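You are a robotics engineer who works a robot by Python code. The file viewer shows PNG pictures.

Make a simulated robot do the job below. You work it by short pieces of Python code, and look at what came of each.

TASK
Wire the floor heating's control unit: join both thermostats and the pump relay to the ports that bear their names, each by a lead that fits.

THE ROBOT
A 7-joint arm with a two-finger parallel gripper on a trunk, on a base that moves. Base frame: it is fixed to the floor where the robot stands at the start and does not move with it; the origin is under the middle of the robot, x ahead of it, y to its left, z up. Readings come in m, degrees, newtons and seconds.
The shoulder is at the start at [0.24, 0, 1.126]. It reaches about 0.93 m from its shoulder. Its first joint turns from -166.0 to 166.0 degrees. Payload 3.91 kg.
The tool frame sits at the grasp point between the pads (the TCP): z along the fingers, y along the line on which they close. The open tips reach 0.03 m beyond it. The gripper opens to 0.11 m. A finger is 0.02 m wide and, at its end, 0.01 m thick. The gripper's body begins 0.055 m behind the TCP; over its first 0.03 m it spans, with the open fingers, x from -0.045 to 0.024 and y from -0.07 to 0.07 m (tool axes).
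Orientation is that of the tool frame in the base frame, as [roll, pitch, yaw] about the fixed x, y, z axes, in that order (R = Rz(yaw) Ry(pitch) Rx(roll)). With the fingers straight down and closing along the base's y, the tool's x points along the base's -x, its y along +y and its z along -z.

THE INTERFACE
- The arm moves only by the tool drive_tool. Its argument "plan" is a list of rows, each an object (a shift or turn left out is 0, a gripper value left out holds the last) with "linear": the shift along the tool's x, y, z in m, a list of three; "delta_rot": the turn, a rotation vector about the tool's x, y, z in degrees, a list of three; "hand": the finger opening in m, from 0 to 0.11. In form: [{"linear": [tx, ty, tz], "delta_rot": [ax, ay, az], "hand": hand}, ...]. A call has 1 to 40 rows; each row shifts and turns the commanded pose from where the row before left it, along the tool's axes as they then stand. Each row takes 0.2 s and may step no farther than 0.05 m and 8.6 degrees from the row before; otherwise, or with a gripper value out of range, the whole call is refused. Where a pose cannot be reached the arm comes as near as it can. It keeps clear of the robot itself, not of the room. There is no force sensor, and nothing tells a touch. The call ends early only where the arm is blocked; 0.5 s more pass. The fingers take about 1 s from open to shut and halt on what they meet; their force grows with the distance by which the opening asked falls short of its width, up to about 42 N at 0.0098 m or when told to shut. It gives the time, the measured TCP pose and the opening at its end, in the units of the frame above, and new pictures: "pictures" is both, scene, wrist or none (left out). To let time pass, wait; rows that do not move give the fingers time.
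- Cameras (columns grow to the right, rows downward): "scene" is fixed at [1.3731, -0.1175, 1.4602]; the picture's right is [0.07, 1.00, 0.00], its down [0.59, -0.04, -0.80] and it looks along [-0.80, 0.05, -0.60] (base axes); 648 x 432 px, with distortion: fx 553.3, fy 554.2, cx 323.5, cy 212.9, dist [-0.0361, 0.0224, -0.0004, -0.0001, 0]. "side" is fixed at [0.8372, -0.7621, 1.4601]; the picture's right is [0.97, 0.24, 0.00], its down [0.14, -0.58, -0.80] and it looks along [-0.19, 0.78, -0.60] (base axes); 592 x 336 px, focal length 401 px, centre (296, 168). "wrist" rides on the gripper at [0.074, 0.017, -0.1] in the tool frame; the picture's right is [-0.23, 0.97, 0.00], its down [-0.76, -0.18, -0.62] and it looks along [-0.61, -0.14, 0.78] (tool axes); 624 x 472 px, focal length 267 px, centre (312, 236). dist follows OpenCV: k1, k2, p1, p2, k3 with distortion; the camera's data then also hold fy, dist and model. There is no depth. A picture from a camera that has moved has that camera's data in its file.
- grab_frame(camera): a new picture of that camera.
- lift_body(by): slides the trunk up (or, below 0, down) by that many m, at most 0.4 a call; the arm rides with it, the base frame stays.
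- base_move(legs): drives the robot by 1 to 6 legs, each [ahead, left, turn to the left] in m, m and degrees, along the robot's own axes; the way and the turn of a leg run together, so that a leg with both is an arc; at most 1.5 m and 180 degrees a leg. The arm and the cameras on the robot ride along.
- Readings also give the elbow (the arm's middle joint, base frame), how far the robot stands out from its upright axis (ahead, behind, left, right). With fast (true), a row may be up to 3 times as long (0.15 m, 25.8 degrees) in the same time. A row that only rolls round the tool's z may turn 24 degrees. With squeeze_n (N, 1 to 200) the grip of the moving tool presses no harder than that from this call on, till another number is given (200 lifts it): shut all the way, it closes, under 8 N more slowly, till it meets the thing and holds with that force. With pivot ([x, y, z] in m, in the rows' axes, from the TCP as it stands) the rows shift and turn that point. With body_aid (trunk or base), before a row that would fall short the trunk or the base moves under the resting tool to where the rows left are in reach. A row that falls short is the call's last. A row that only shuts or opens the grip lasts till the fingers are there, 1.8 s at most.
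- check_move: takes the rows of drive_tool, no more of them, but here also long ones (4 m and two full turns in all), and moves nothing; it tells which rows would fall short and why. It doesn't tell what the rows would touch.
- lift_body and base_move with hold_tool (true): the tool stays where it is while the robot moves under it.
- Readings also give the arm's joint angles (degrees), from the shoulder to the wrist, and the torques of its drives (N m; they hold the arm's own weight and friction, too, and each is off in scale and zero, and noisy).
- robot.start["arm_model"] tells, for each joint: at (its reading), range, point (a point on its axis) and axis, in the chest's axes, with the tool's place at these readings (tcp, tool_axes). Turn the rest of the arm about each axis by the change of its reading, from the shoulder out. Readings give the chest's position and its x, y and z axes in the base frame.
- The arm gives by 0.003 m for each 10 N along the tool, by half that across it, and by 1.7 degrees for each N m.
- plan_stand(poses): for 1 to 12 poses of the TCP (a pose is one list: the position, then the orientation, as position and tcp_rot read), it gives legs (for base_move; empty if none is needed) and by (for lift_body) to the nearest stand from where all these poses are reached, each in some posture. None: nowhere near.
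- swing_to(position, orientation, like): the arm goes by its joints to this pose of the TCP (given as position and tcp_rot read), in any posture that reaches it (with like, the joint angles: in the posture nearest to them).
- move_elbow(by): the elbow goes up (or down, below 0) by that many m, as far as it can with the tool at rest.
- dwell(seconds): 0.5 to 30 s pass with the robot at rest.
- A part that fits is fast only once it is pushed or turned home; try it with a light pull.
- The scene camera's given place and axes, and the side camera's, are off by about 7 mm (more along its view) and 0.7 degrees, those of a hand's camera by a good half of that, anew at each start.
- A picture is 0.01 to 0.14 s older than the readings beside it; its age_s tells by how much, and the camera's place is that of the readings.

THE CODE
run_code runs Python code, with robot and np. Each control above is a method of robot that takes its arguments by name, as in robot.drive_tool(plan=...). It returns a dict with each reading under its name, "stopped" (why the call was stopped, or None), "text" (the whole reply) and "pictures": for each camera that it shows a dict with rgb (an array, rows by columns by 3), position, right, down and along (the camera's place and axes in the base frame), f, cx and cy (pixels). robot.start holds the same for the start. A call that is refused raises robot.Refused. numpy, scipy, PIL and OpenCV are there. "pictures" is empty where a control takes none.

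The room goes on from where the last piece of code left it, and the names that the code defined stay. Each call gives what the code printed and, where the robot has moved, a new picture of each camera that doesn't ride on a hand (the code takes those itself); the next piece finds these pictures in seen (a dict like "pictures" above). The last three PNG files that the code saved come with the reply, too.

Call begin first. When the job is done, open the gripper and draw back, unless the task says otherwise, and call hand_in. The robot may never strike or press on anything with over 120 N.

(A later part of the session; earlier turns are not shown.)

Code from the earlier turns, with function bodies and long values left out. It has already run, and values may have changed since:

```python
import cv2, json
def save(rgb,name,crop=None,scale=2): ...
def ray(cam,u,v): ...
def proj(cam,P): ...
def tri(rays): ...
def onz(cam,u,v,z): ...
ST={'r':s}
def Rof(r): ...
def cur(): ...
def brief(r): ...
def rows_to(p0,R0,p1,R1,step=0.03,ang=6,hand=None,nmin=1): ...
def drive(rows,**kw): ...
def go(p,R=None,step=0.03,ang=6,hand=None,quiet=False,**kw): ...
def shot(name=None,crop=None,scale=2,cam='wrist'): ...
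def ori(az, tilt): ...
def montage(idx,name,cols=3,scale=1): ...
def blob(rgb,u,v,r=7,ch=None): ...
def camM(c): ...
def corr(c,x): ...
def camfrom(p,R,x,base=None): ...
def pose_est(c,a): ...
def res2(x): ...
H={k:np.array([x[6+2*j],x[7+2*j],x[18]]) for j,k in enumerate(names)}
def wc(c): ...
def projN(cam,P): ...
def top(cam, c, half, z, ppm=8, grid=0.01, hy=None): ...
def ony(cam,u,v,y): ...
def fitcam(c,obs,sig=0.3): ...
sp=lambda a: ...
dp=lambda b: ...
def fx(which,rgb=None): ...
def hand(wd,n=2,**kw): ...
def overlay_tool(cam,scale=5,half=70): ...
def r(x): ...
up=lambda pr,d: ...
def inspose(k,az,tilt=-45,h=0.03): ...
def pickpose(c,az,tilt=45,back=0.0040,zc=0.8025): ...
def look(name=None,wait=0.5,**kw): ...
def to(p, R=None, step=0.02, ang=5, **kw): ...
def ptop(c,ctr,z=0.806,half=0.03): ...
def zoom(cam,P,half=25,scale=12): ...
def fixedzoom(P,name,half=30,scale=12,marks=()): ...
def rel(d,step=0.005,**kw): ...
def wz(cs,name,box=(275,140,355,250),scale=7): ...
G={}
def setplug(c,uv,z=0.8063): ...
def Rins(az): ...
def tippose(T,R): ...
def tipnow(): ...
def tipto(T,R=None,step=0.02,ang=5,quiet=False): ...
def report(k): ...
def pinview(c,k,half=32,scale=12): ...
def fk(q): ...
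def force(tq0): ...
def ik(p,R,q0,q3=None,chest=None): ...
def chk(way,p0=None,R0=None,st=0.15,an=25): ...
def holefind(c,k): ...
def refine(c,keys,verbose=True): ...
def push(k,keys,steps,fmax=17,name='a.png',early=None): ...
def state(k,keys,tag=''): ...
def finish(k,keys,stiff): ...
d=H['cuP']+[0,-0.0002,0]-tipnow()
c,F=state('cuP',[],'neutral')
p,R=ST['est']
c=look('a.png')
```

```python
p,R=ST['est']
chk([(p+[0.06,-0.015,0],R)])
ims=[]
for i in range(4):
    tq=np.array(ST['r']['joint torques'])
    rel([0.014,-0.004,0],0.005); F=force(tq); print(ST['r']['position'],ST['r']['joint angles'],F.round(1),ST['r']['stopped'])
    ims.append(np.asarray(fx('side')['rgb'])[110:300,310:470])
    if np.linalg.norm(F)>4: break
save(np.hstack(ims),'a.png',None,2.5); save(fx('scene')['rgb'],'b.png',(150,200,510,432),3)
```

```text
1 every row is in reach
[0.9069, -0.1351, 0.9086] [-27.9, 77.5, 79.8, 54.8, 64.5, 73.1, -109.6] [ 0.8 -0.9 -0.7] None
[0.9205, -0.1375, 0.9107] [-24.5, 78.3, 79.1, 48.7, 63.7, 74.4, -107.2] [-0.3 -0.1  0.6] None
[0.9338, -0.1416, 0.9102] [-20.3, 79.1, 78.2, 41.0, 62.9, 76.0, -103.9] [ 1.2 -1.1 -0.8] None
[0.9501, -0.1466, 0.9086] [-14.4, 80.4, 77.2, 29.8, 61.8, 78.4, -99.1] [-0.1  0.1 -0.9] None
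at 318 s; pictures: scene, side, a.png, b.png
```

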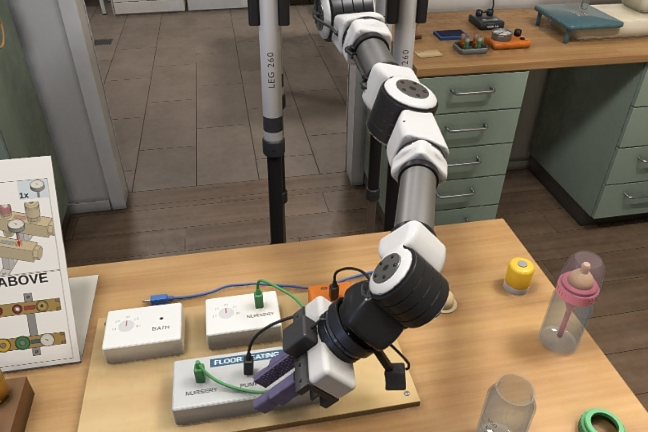

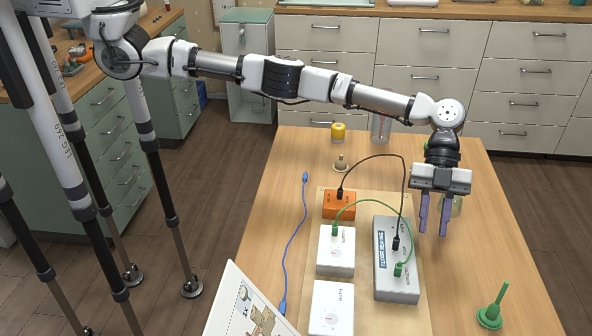

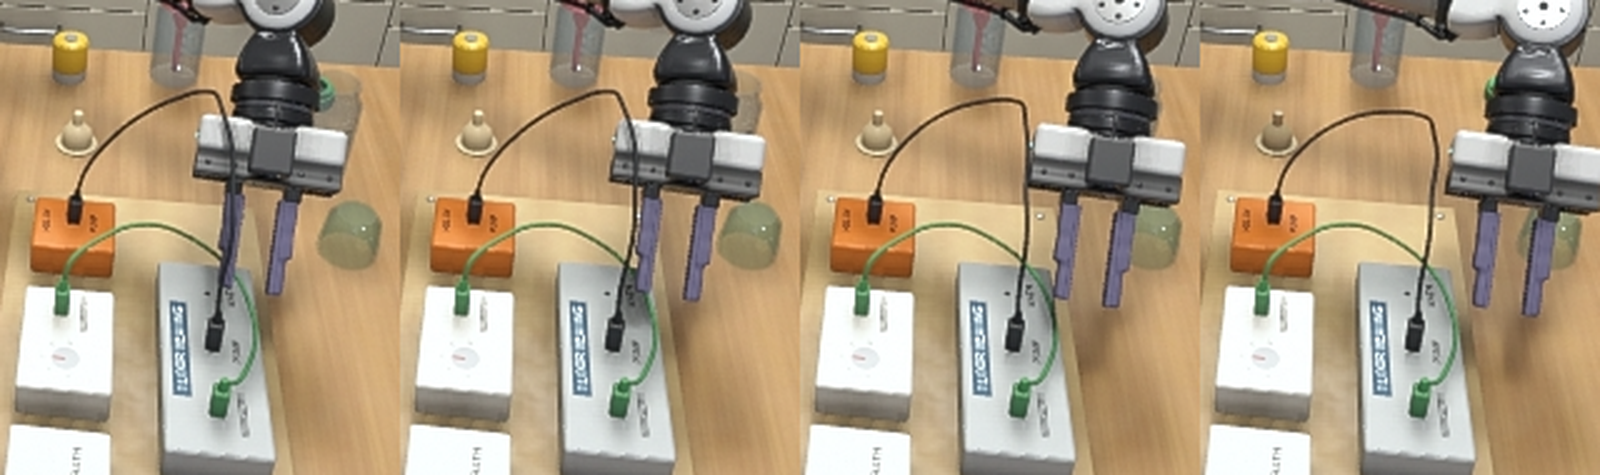

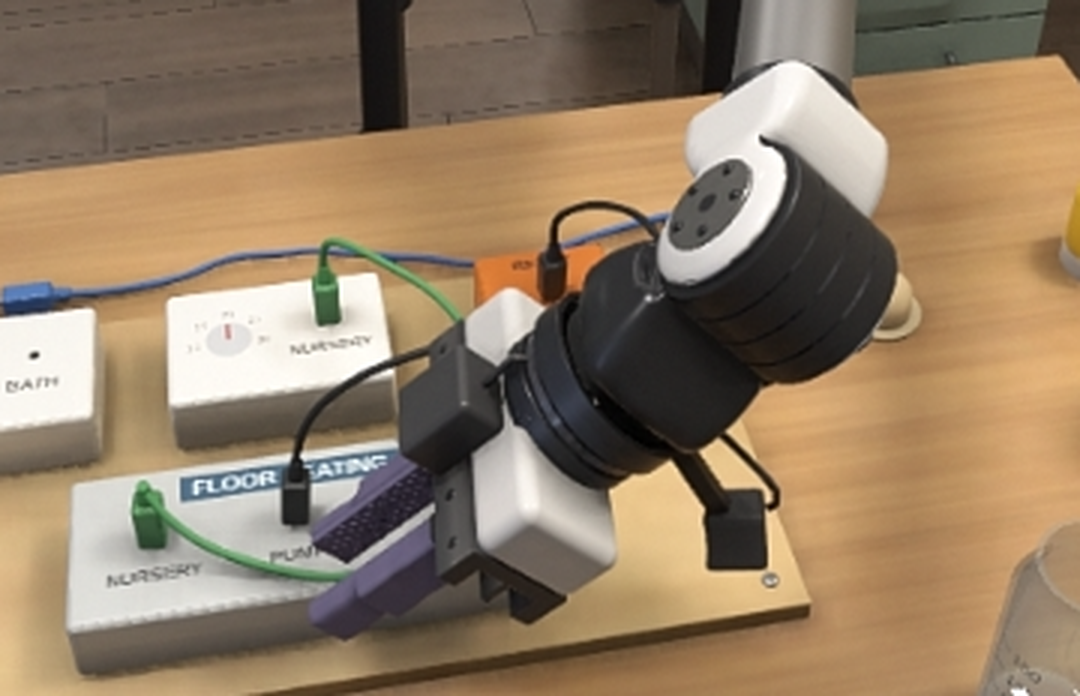

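```python
p,R=ST['est']
if chk([(p+[0,0,0.14],R),((0.88,-0.08,1.08),ori(60,-10)),((0.70,0.02,1.08),ori(0,0))]):
    tq=np.array(ST['r']['joint torques']); rel([0,0,0.04],0.008); print(force(tq).round(1))
    c=look('a.png')
    rel([0,0,0.10],0.015); print(force(tq).round(1))
    go((0.88,-0.08,1.08),ori(60,-10)); go((0.70,0.02,1.08),ori(0,0))
    Sn=fx('scene');Dn=fx('side')
    save(Sn['rgb'],'b.png',(150,230,450,432),5); save(Dn['rgb'],'c.png',(290,140,450,310),6)
```

```text
6 every row is in reach
[-0.5  0.3  0.4]
shot 135
[-0.8  0.4  1.2]
t 324.2 p [0.8769, -0.0795, 1.08] rot [179.8, 10.0, 59.5] w 0.0259 q [-23.2, 102.4, 85.8, 53.6, 72.1, 100.1, -93.1] elb [0.5759, 0.1077, 1.2127] chest z 1.1311 stopped None
  err mm [-3.1  0.5  0. ] deg 0.51
t 326.7 p [0.7012, 0.0185, 1.0812] rot [-179.9, -0.2, 0.3] w 0.0259 q [-57.8, 103.3, 76.9, 107.0, 73.5, 98.2, -52.2] elb [0.4567, 0.2768, 1.2234] chest z 1.1328 stopped None
  err mm [ 1.2 -1.5  1.2] deg 0.37
at 327 s; pictures: scene, side, a.png, b.png, c.png
```

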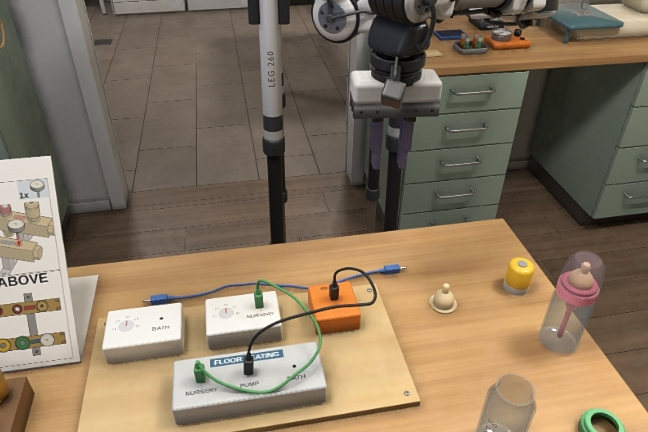

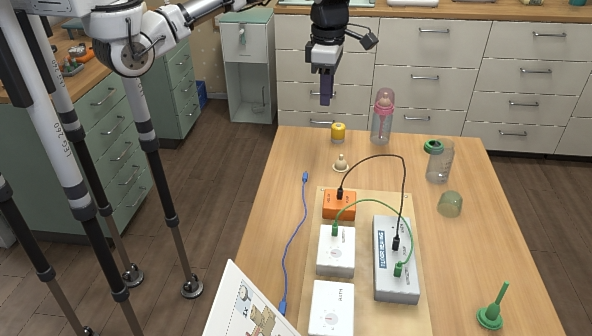

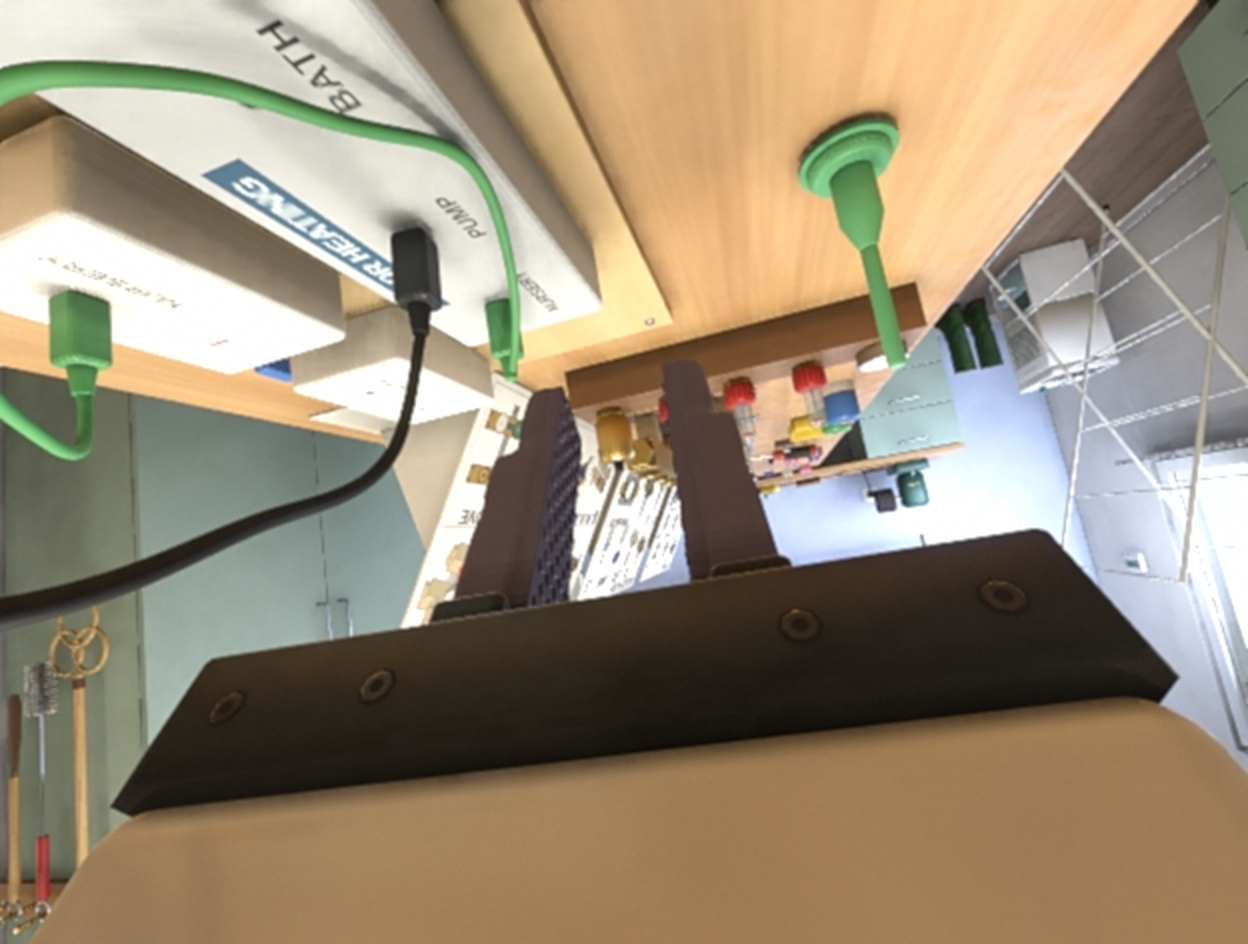

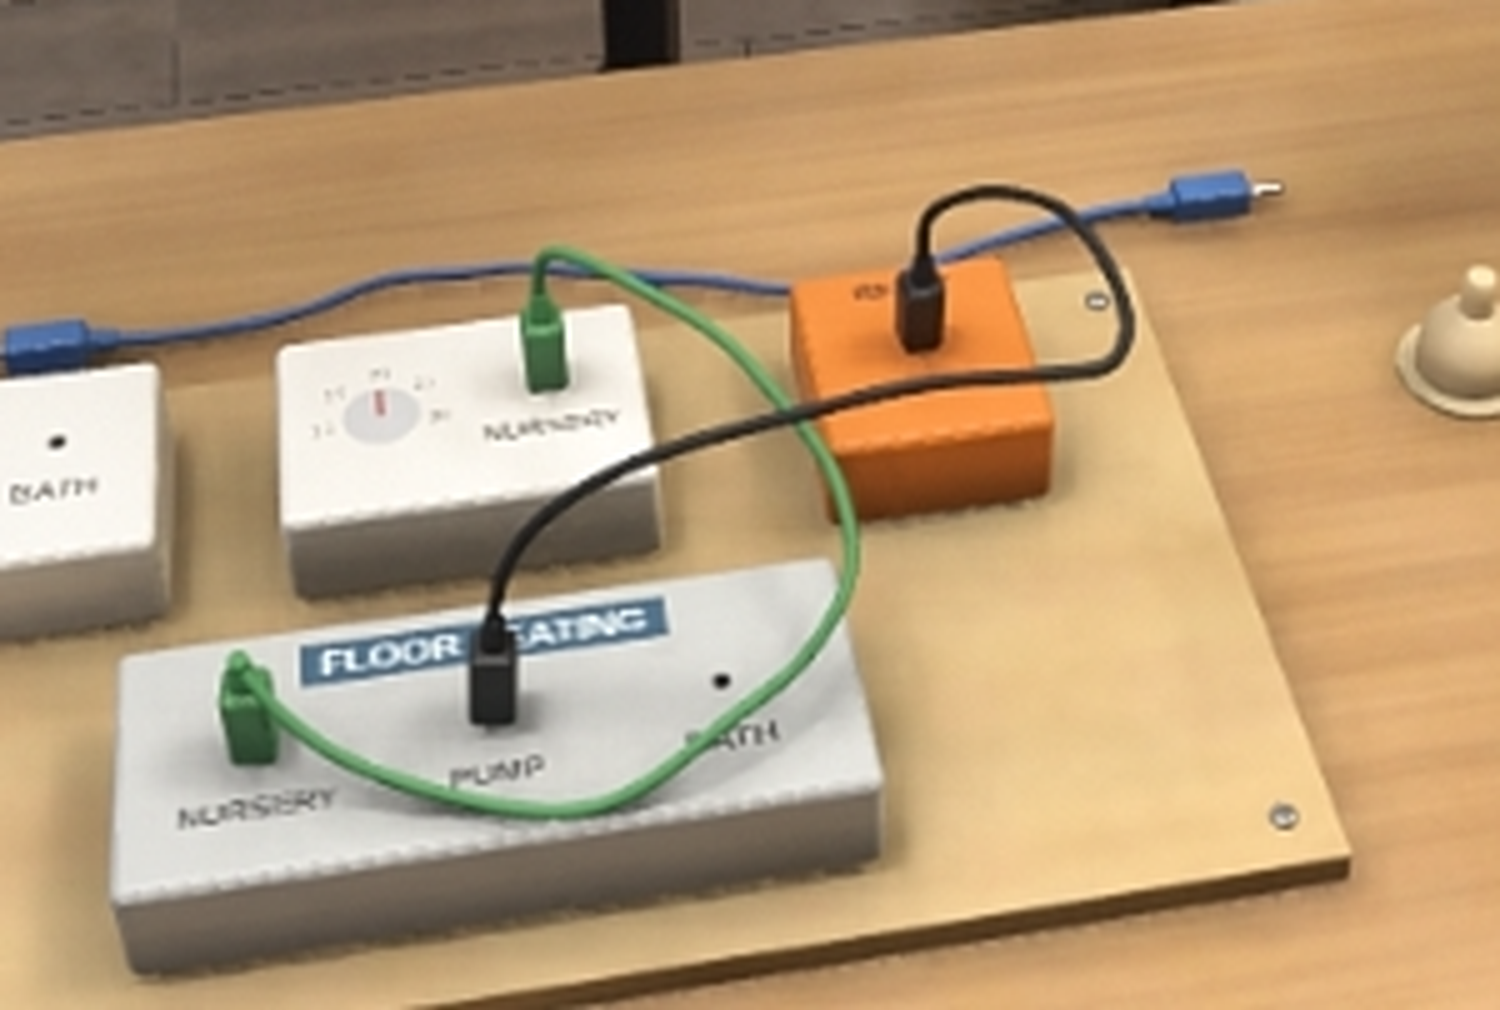

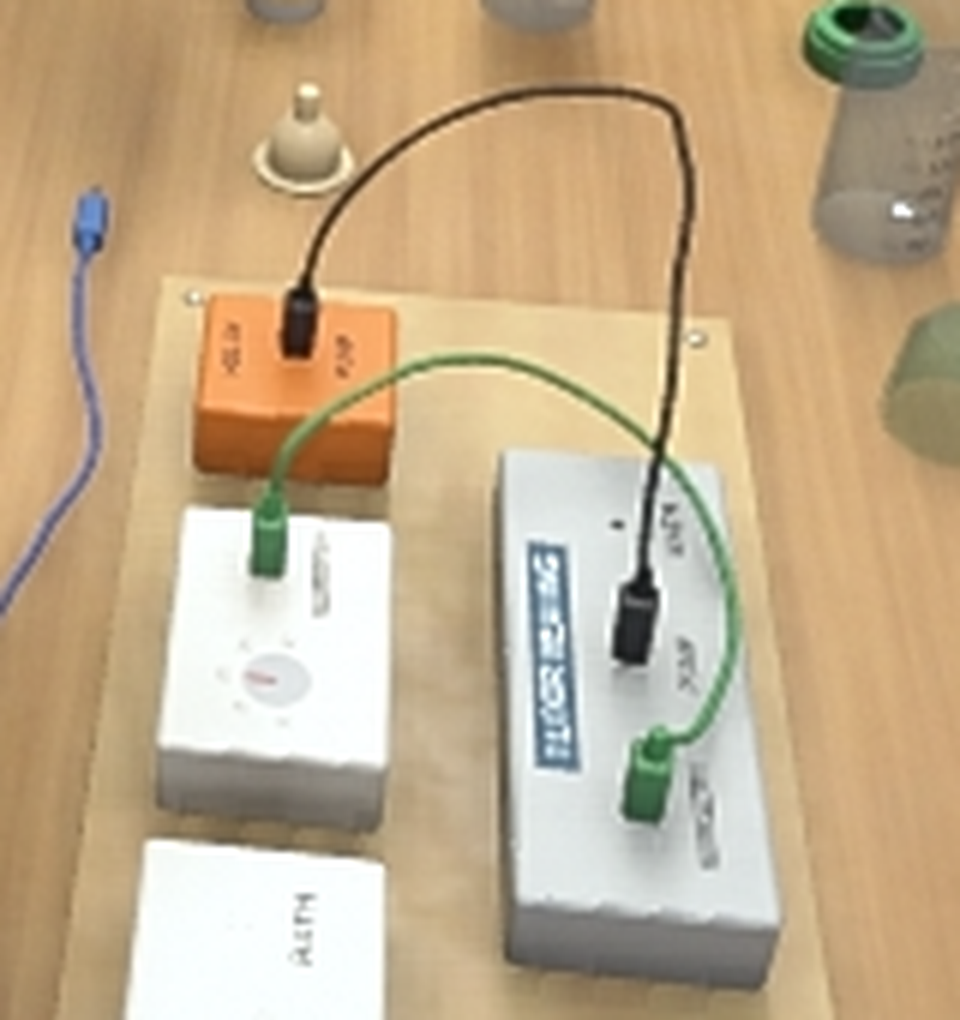

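```python
def vert(cam,P0,az,half=0.02,z0=-0.008,z1=0.042,ppm=12,grid=True):
    # rectified view of the vertical plane through P0 that faces heading az
    t=np.array([-np.sin(np.radians(az)),np.cos(np.radians(az)),0])
    ss=np.arange(-half,half,1/ppm/1000); zs=np.arange(z1,z0,-1/ppm/1000)
    Z,Ss=np.meshgrid(zs,ss,indexing='ij'); P=np.array(P0)+Ss[...,None]*t+Z[...,None]*np.array([0,0,1.])
    uv=projN(cam,P).astype(np.float32); im=cv2.remap(np.asarray(cam['rgb']).astype(np.uint8),uv[...,0],uv[...,1],cv2.INTER_CUBIC)
    im=(255*(im/255.)**0.65).astype(np.uint8)
    for z in (0,0.013,0.026):
        r=int(round((z1-z)*1000*ppm)); cv2.line(im,(0,r),(im.shape[1],r),(255,0,0),1)
    return im
face=lambda k,az:H[k]+0.0063*np.array([np.cos(np.radians(az)),np.sin(np.radians(az)),0])
c133=wc(133);c134=refine(wc(134),['cuB']);c135=wc(135)
r1=np.hstack([vert(c,face('cuP',90),90,0.015) for c in (c133,c134,c135)]+[vert(wc(99),face('relay',195),195,0.015)])
r2=np.hstack([vert(Sn,face('cuP',0),0,0.015),vert(Sn,face('relay',15),15,0.015),vert(Sn,face('nurs',6),6,0.015),vert(Sn,face('cuN',0),0,0.015)])
save(np.vstack([r1,r2]),'a.png',None,1)
def epi(cs,us,cd,poly):
    # point of a cable: pixel in one camera against a polyline in the other
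    poly=np.array(poly,float); best=None
    for a,b in zip(poly[:-1],poly[1:]):
        for t in np.linspace(0,1,20):
            P,e=tri([ray(cs,*us),ray(cd,*(a+t*(b-a)))])
            if best is None or e[0]<best[1]: best=(P,e[0])
    return best
sS=lambda a:(150+(a[0]+.5)/5-.5,230+(a[1]+.5)/5-.5); sD=lambda b:(290+(b[0]+.5)/6-.5,140+(b[1]+.5)/6-.5)
blk=[sD(b) for b in [(643,570),(660,450),(675,330),(690,190),(677,110),(620,92),(540,92),(450,118),(370,175),(320,235),(305,285)]]
for a in [(497,590),(540,520),(640,458),(790,413),(950,378),(1090,373),(1128,320),(1085,225),(1000,188),(930,215)]: print('black',*epi(Sn,sS(a),Dn,blk))
grn=[sD(b) for b in [(690,735),(725,680),(735,610),(715,530),(660,450),(570,385),(470,358),(380,380),(300,430),(275,480)]]
for a in [(400,780),(570,810),(680,755),(790,670),(852,560),(810,430),(700,310),(560,252)]: print('green',*epi(Sn,sS(a),Dn,grn))
```

```text
refine ['cuB'] dp [-0.26  0.35 -0.41] res [-0.03 -0.03]
black [ 0.884  -0.1815  0.8961] 0.0003
black [ 0.8833 -0.169   0.9208] 0.0004
black [ 0.8831 -0.1428  0.9415] 0.0003
black [ 0.8834 -0.1052  0.9556] 0.0
black [ 0.8819 -0.0658  0.9634] 0.0002
black [ 0.8785 -0.0304  0.9594] 0.0001
black [ 0.8596 -0.018   0.9584] 0.0001
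black [ 0.7913 -0.0183  0.9288] 0.0
black [ 0.8152 -0.0462  0.9654] 0.0001
black [ 0.8541 -0.0687  0.9925] 0.0001
green [ 0.9114 -0.2082  0.857 ] 0.0
green [ 0.9186 -0.165   0.8502] 0.0002
green [ 0.911  -0.1361  0.8606] 0.0001
green [ 0.8913 -0.1068  0.8672] 0.0004
green [ 0.8608 -0.0884  0.874 ] 0.0002
green [ 0.8267 -0.0977  0.8894] 0.0
green [ 0.7897 -0.1274  0.9002] 0.0008
green [ 0.8026 -0.1642  0.9376] 0.0001
at 327 s; pictures: a.png
```

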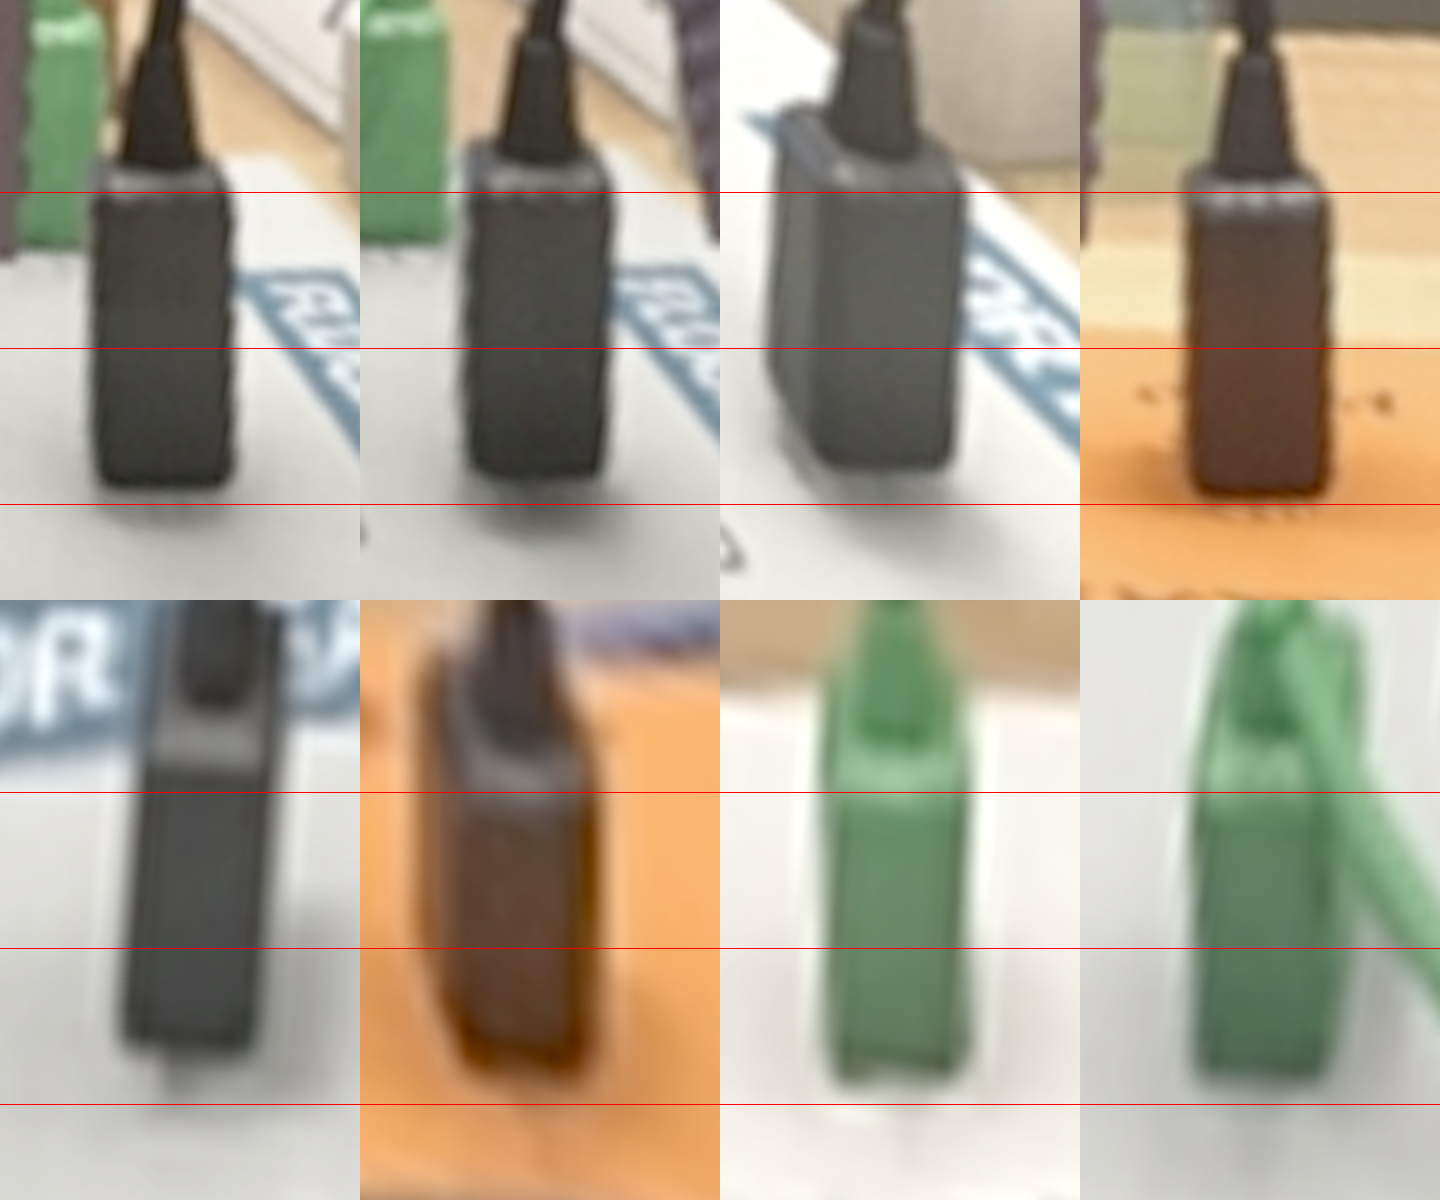

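```python
c97=wc(97); Rr=ori(195,-45)
G['tip']=np.array([13.4661,0.6507,46.71])/1000; G['ax']=np.array([0.7075,0,0.7067])
pg=tippose(H['relay']+[0.0002,0,-0.0090],Rr); print(pg[0],c97['p'])
back=lambda pr,d:(pr[0]-pr[1][:,2]*d,pr[1])
way=[((0.66,-0.03,1.06),ori(280,0)),((0.66,-0.06,1.02),ori(215,-20)),up(back(pg,0.06),0.03),back(pg,0.04)]
if chk(way+[pg]):
    hand(0.030)
    for w_ in way: go(*w_)
    c=look('a.png')
    save(np.hstack([vert(wc(99),face('relay',195),195,0.018),vert(c,face('relay',195),195,0.018)]),'b.png',None,1)
```

```text
[ 0.7305 -0.067   0.8816] [ 0.7303 -0.067   0.8805]
11 every row is in reach
width 0.0296
t 331.2 p [0.6614, -0.0293, 1.0592] rot [-179.7, 0.1, -79.8] w 0.0296 q [-55.9, 102.0, 76.5, 116.2, 73.5, 96.5, 17.2] elb [0.4647, 0.2711, 1.2151] chest z 1.1301 stopped None
  err mm [ 1.4  0.7 -0.8] deg 0.37
t 334.1 p [0.6583, -0.0607, 1.0206] rot [179.9, 19.8, -145.1] w 0.0296 q [-49.8, 103.6, 82.8, 127.0, 93.1, 95.0, 67.8] elb [0.4935, 0.2435, 1.2211] chest z 1.1301 stopped None
  err mm [-1.7 -0.7  0.6] deg 0.23
t 335.9 p [0.6903, -0.078, 0.9551] rot [179.8, 45.1, -165.5] w 0.0296 q [-45.6, 104.3, 102.0, 136.7, 132.0, 86.5, 67.3] elb [0.5115, 0.2253, 1.2112] chest z 1.1301 stopped None
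  err mm [ 0.7819 -0.0393  1.093 ] deg 0.4
t 336.7 p [0.7031, -0.0736, 0.9088] rot [-179.4, 44.9, -164.4] w 0.0296 q [-44.3, 100.0, 108.6, 133.4, 139.0, 84.6, 65.9] elb [0.519, 0.2238, 1.1818] chest z 1.1299 stopped None
  err mm [-0.0784  0.7004 -1.0649] deg 0.47
shot 136
at 337 s; pictures: scene, side, a.png, b.png
```

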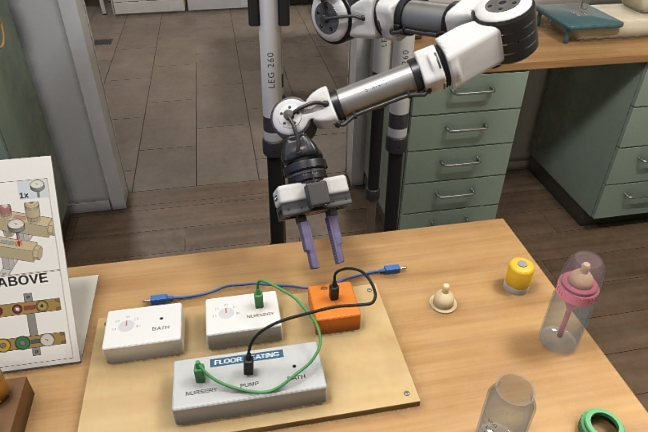

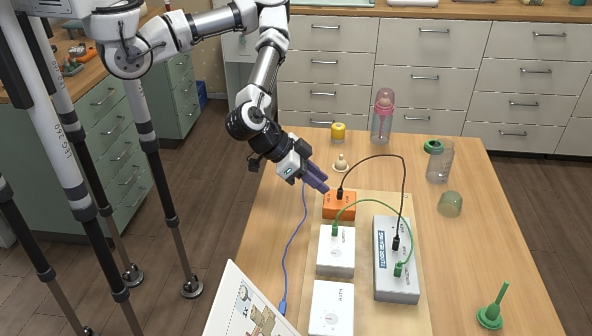

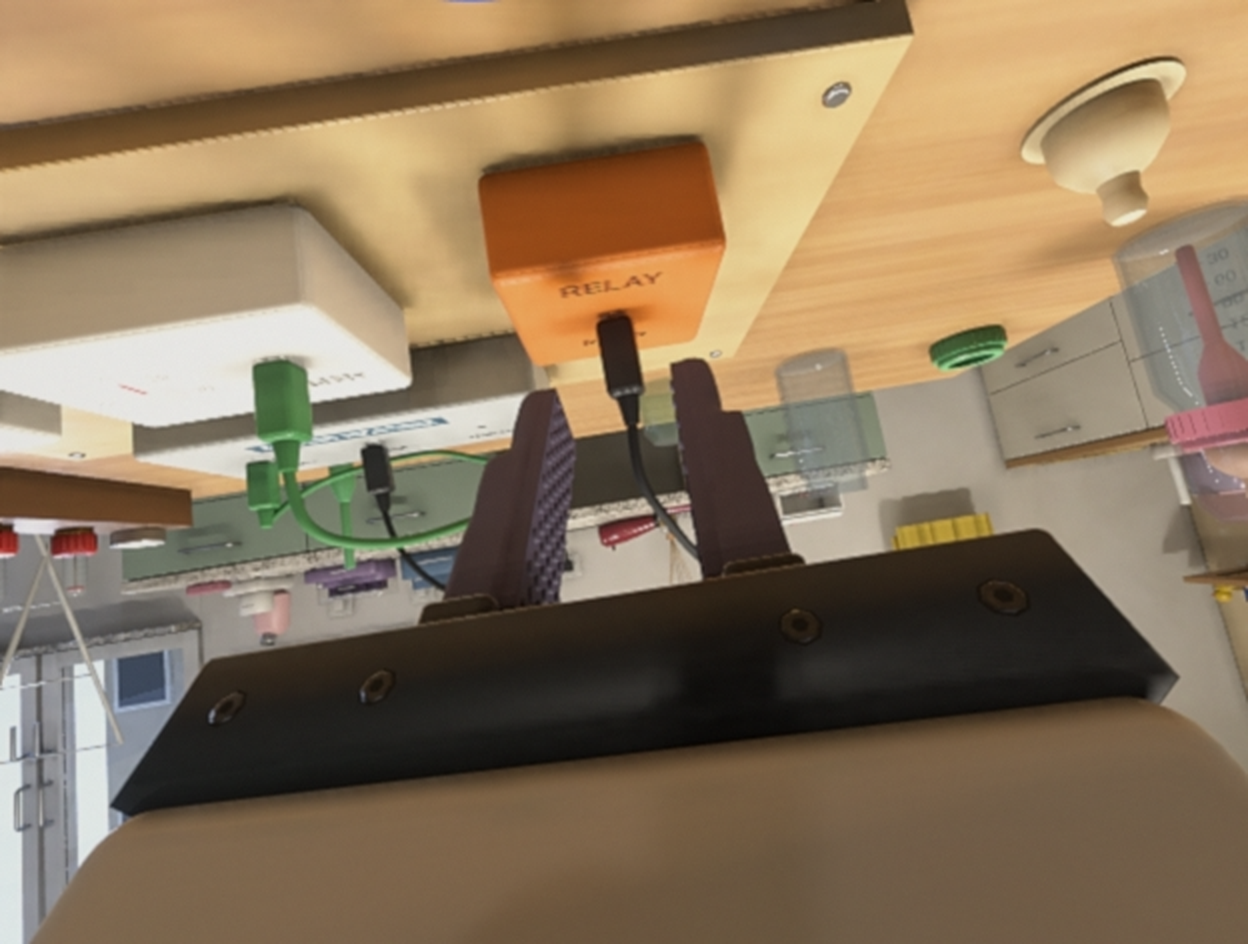

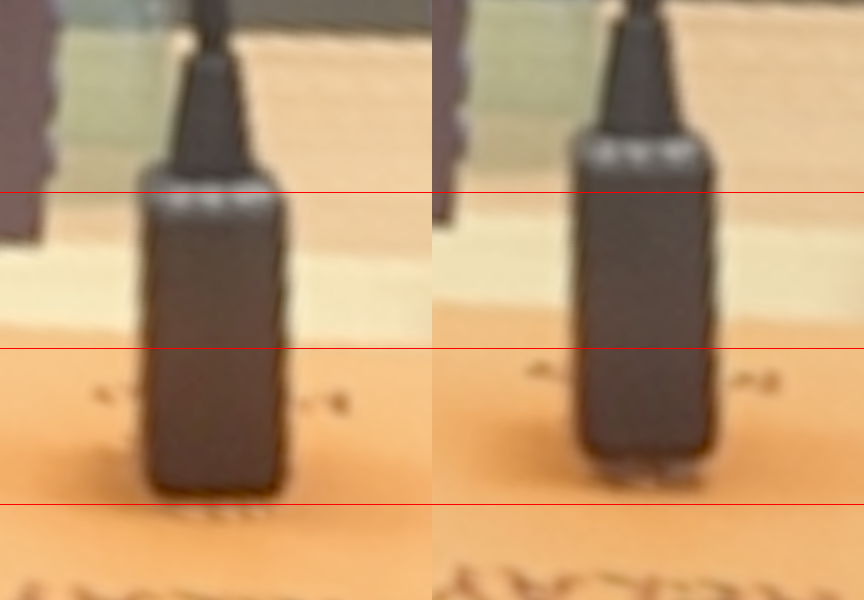

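```python
to(pg[0]+[0,0,0.001],pg[1],step=0.007)
cA=look(); G['tq0']=np.array(ST['r']['joint torques'])
hand(0.0,3); cB=look(); print(force(G['tq0']).round(1))
c=push('relay',[],[0.002,0.002,0.002,0.002,0.002],name='b.png')
wz([cA,cB,c,wc(97)],'a.png',scale=5)
```

```text
t 338.9 p [0.731, -0.0673, 0.8817] rot [179.8, 45.0, -165.1] w 0.0296 q [-43.0, 98.1, 112.1, 127.8, 142.0, 81.0, 67.5] elb [0.5238, 0.2196, 1.168] chest z 1.1299 stopped None
shot 137
width 0.0119
shot 138
[-0.   1.1 -0.4]
shot 139
no holes
  cmd 2.0 tip-hole [ 0.05 -0.15 -9.18] F [-2.7  1.1  4.7] ax [-0.     0.004] w 0.0119
shot 140
no holes
  cmd 2.0 tip-hole [ 0.03  0.02 -8.44] F [-2.7  1.1  8.5] ax [0.006 0.006] w 0.0119
shot 141
no holes
  cmd 2.0 tip-hole [-0.81 -0.48 -9.59] F [-3.1  1.2 10.4] ax [0.008 0.006] w 0.0119
shot 142
no holes
  cmd 2.0 tip-hole [ -0.81  -0.13 -10.16] F [-3.7  1.5 14.8] ax [0.014 0.008] w 0.0119
shot 143
no holes
  cmd 2.0 tip-hole [ 0.1  -0.47 -9.19] F [-3.8  1.6 18.9] ax [0.019 0.008] w 0.0119
at 347 s; pictures: scene, side, b.png, a.png
```

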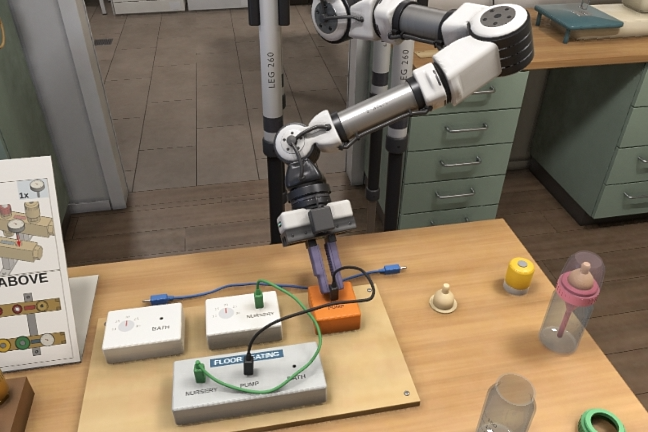

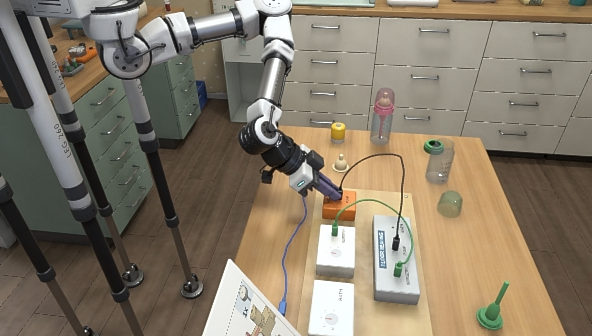

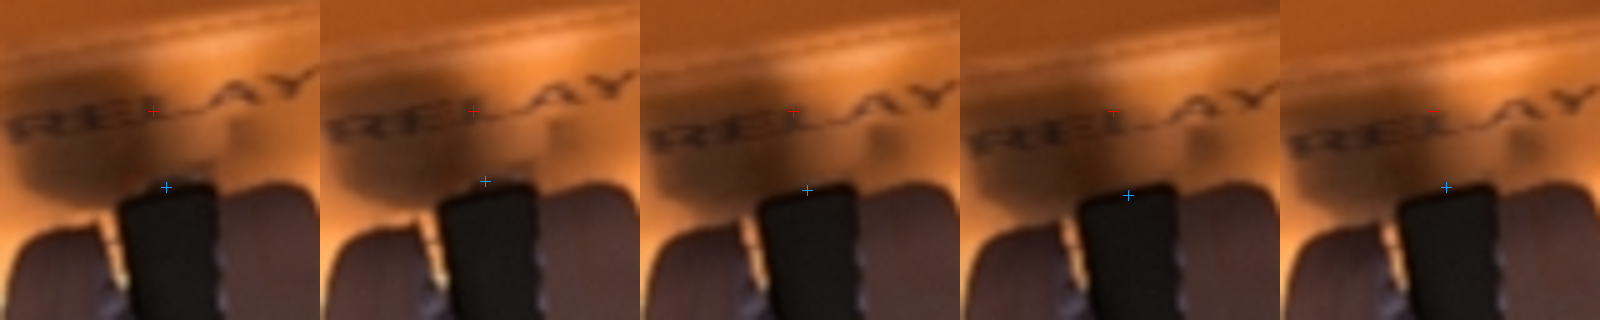

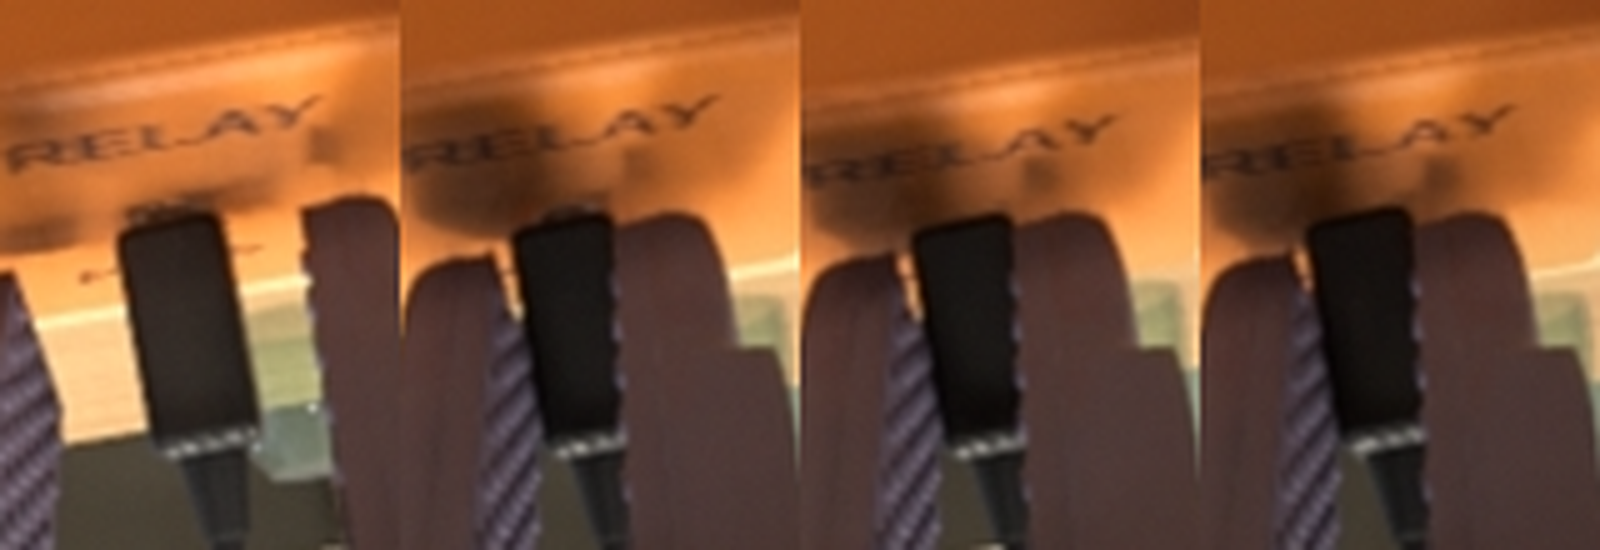

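```python
def release(k,keys,stiff,wd=0.028):
    F=force(G['tq0'])
    rel([0,0,(F[2]-3)/stiff/1000*0.85],0.0015); c,F=state(k,keys,'unload')
    for i in range(7):
        if F[2]<-1.5: break
        rel([0,0,0.001],0.001); c,F=state(k,keys,'pull')
    rel([0,0,-(1.5-F[2])/stiff/1000*0.8],0.001); c,F=state(k,keys,'neutral')
    hand(wd)
    return c
def refine(c,keys,verbose=True,_old=refine):
    return _old(c,keys,verbose) if keys else c
c=release('relay',[],2.2)
p,R=ST['est']; rel(-R[:,2]*0.04,0.008)
c=look()
save(np.hstack([vert(wc(99),face('relay',195),195,0.018),vert(c,face('relay',195),195,0.018)]),'b.png',None,1)
rel([-0.04,-0.01,0.08],0.02)
```

```text
shot 144
   unload tip-hole [ -0.38  -0.25 -10.06] F [-2.   1.   5.7]
shot 145
   pull tip-hole [-0.45 -0.95 -9.79] F [-2.7  1.5  4. ]
shot 146
   pull tip-hole [ -0.39  -0.21 -10.01] F [-2.5  1.1  2.7]
shot 147
   pull tip-hole [ -0.18  -0.5  -10.76] F [-1.8  0.9 -0.5]
shot 148
   pull tip-hole [-0.03 -0.28 -9.96] F [-3.4  0.9 -2. ]
shot 149
   neutral tip-hole [-0.95 -0.49 -9.84] F [-2.4  0.9 -0.7]
width 0.0273
shot 150
at 359 s; pictures: scene, side, b.png
```

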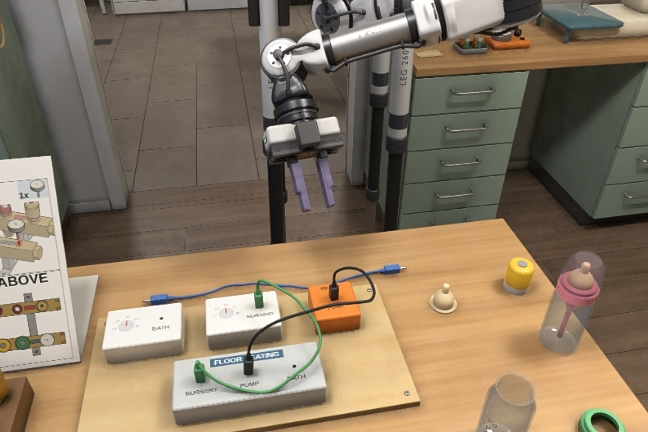

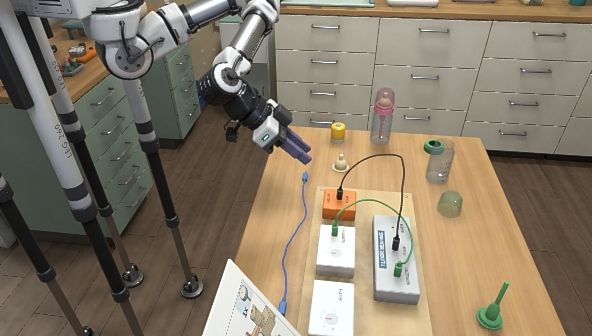

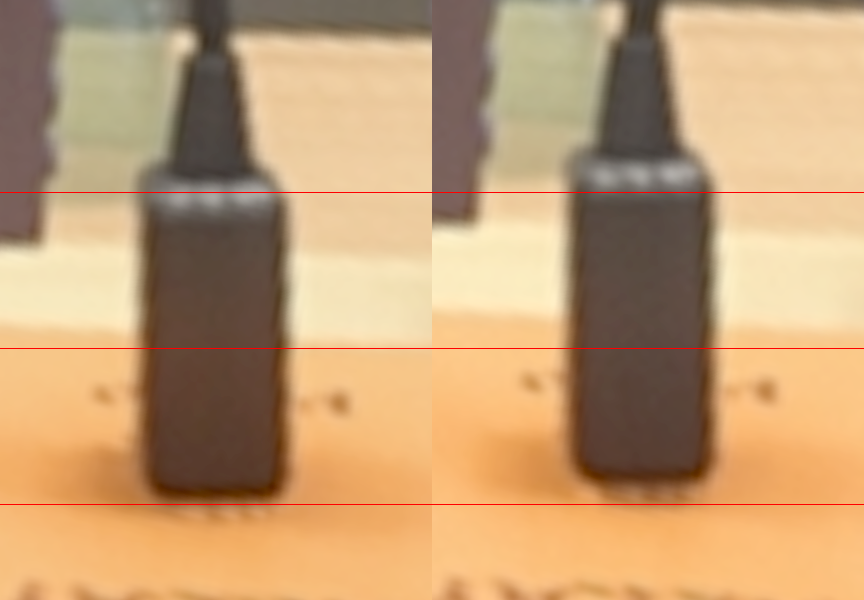

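```python
Rr=ori(180,-25)
pg=(H['cuP']+[0.0040,0.0005,0.0095]-Rr@np.array([0,0,0.03]),Rr)
G['tip']=Rr.T@(H['cuP']+[0,0,-0.0085]-pg[0]); G['ax']=Rr.T@np.array([0,0,-1.])
way=[((0.72,-0.19,1.03),Rr),back(pg,0.11),back(pg,0.05)]
if chk(way+[pg]):
    hand(0.030)
    for w_ in way: go(*w_)
    c=refine(look('a.png'),['cuB','bath']); print(c['p']-back(pg,0.05)[0])
    save(fx('scene')['rgb'],'b.png',(150,200,450,432),4); save(fx('side')['rgb'],'c.png',(260,110,480,336),4)
```

```text
4 every row is in reach
width 0.0296
t 361.4 p [0.7198, -0.191, 1.0289] rot [-179.8, 25.1, -179.7] w 0.0296 q [-33.4, 105.5, 86.5, 115.2, 99.5, 83.4, 95.7] elb [0.5502, 0.1632, 1.2253] chest z 1.1287 stopped None
  err mm [-0.2 -1.  -1.1] deg 0.3
t 362.9 p [0.8309, -0.1858, 0.983] rot [179.7, 24.9, 179.6] w 0.0296 q [-27.2, 99.4, 93.2, 94.9, 104.5, 77.1, 109.7] elb [0.5721, 0.1322, 1.19] chest z 1.1329 stopped None
  err mm [ 0.8651 -0.1265 -1.4128] deg 0.4
t 364.1 p [0.8547, -0.1834, 0.9311] rot [-179.8, 25.1, -180.0] w 0.0296 q [-25.2, 96.0, 96.8, 89.8, 107.4, 73.0, 111.1] elb [0.5803, 0.1215, 1.157] chest z 1.1224 stopped None
  err mm [-0.692   2.2735  1.0657] deg 0.22
shot 151
refine ['cuB'] dp [ 0.57 -0.82  0.29] res [-0.08  0.07]
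[-0.0003  0.0005  0.0023]
at 365 s; pictures: scene, side, a.png, b.png, c.png
```

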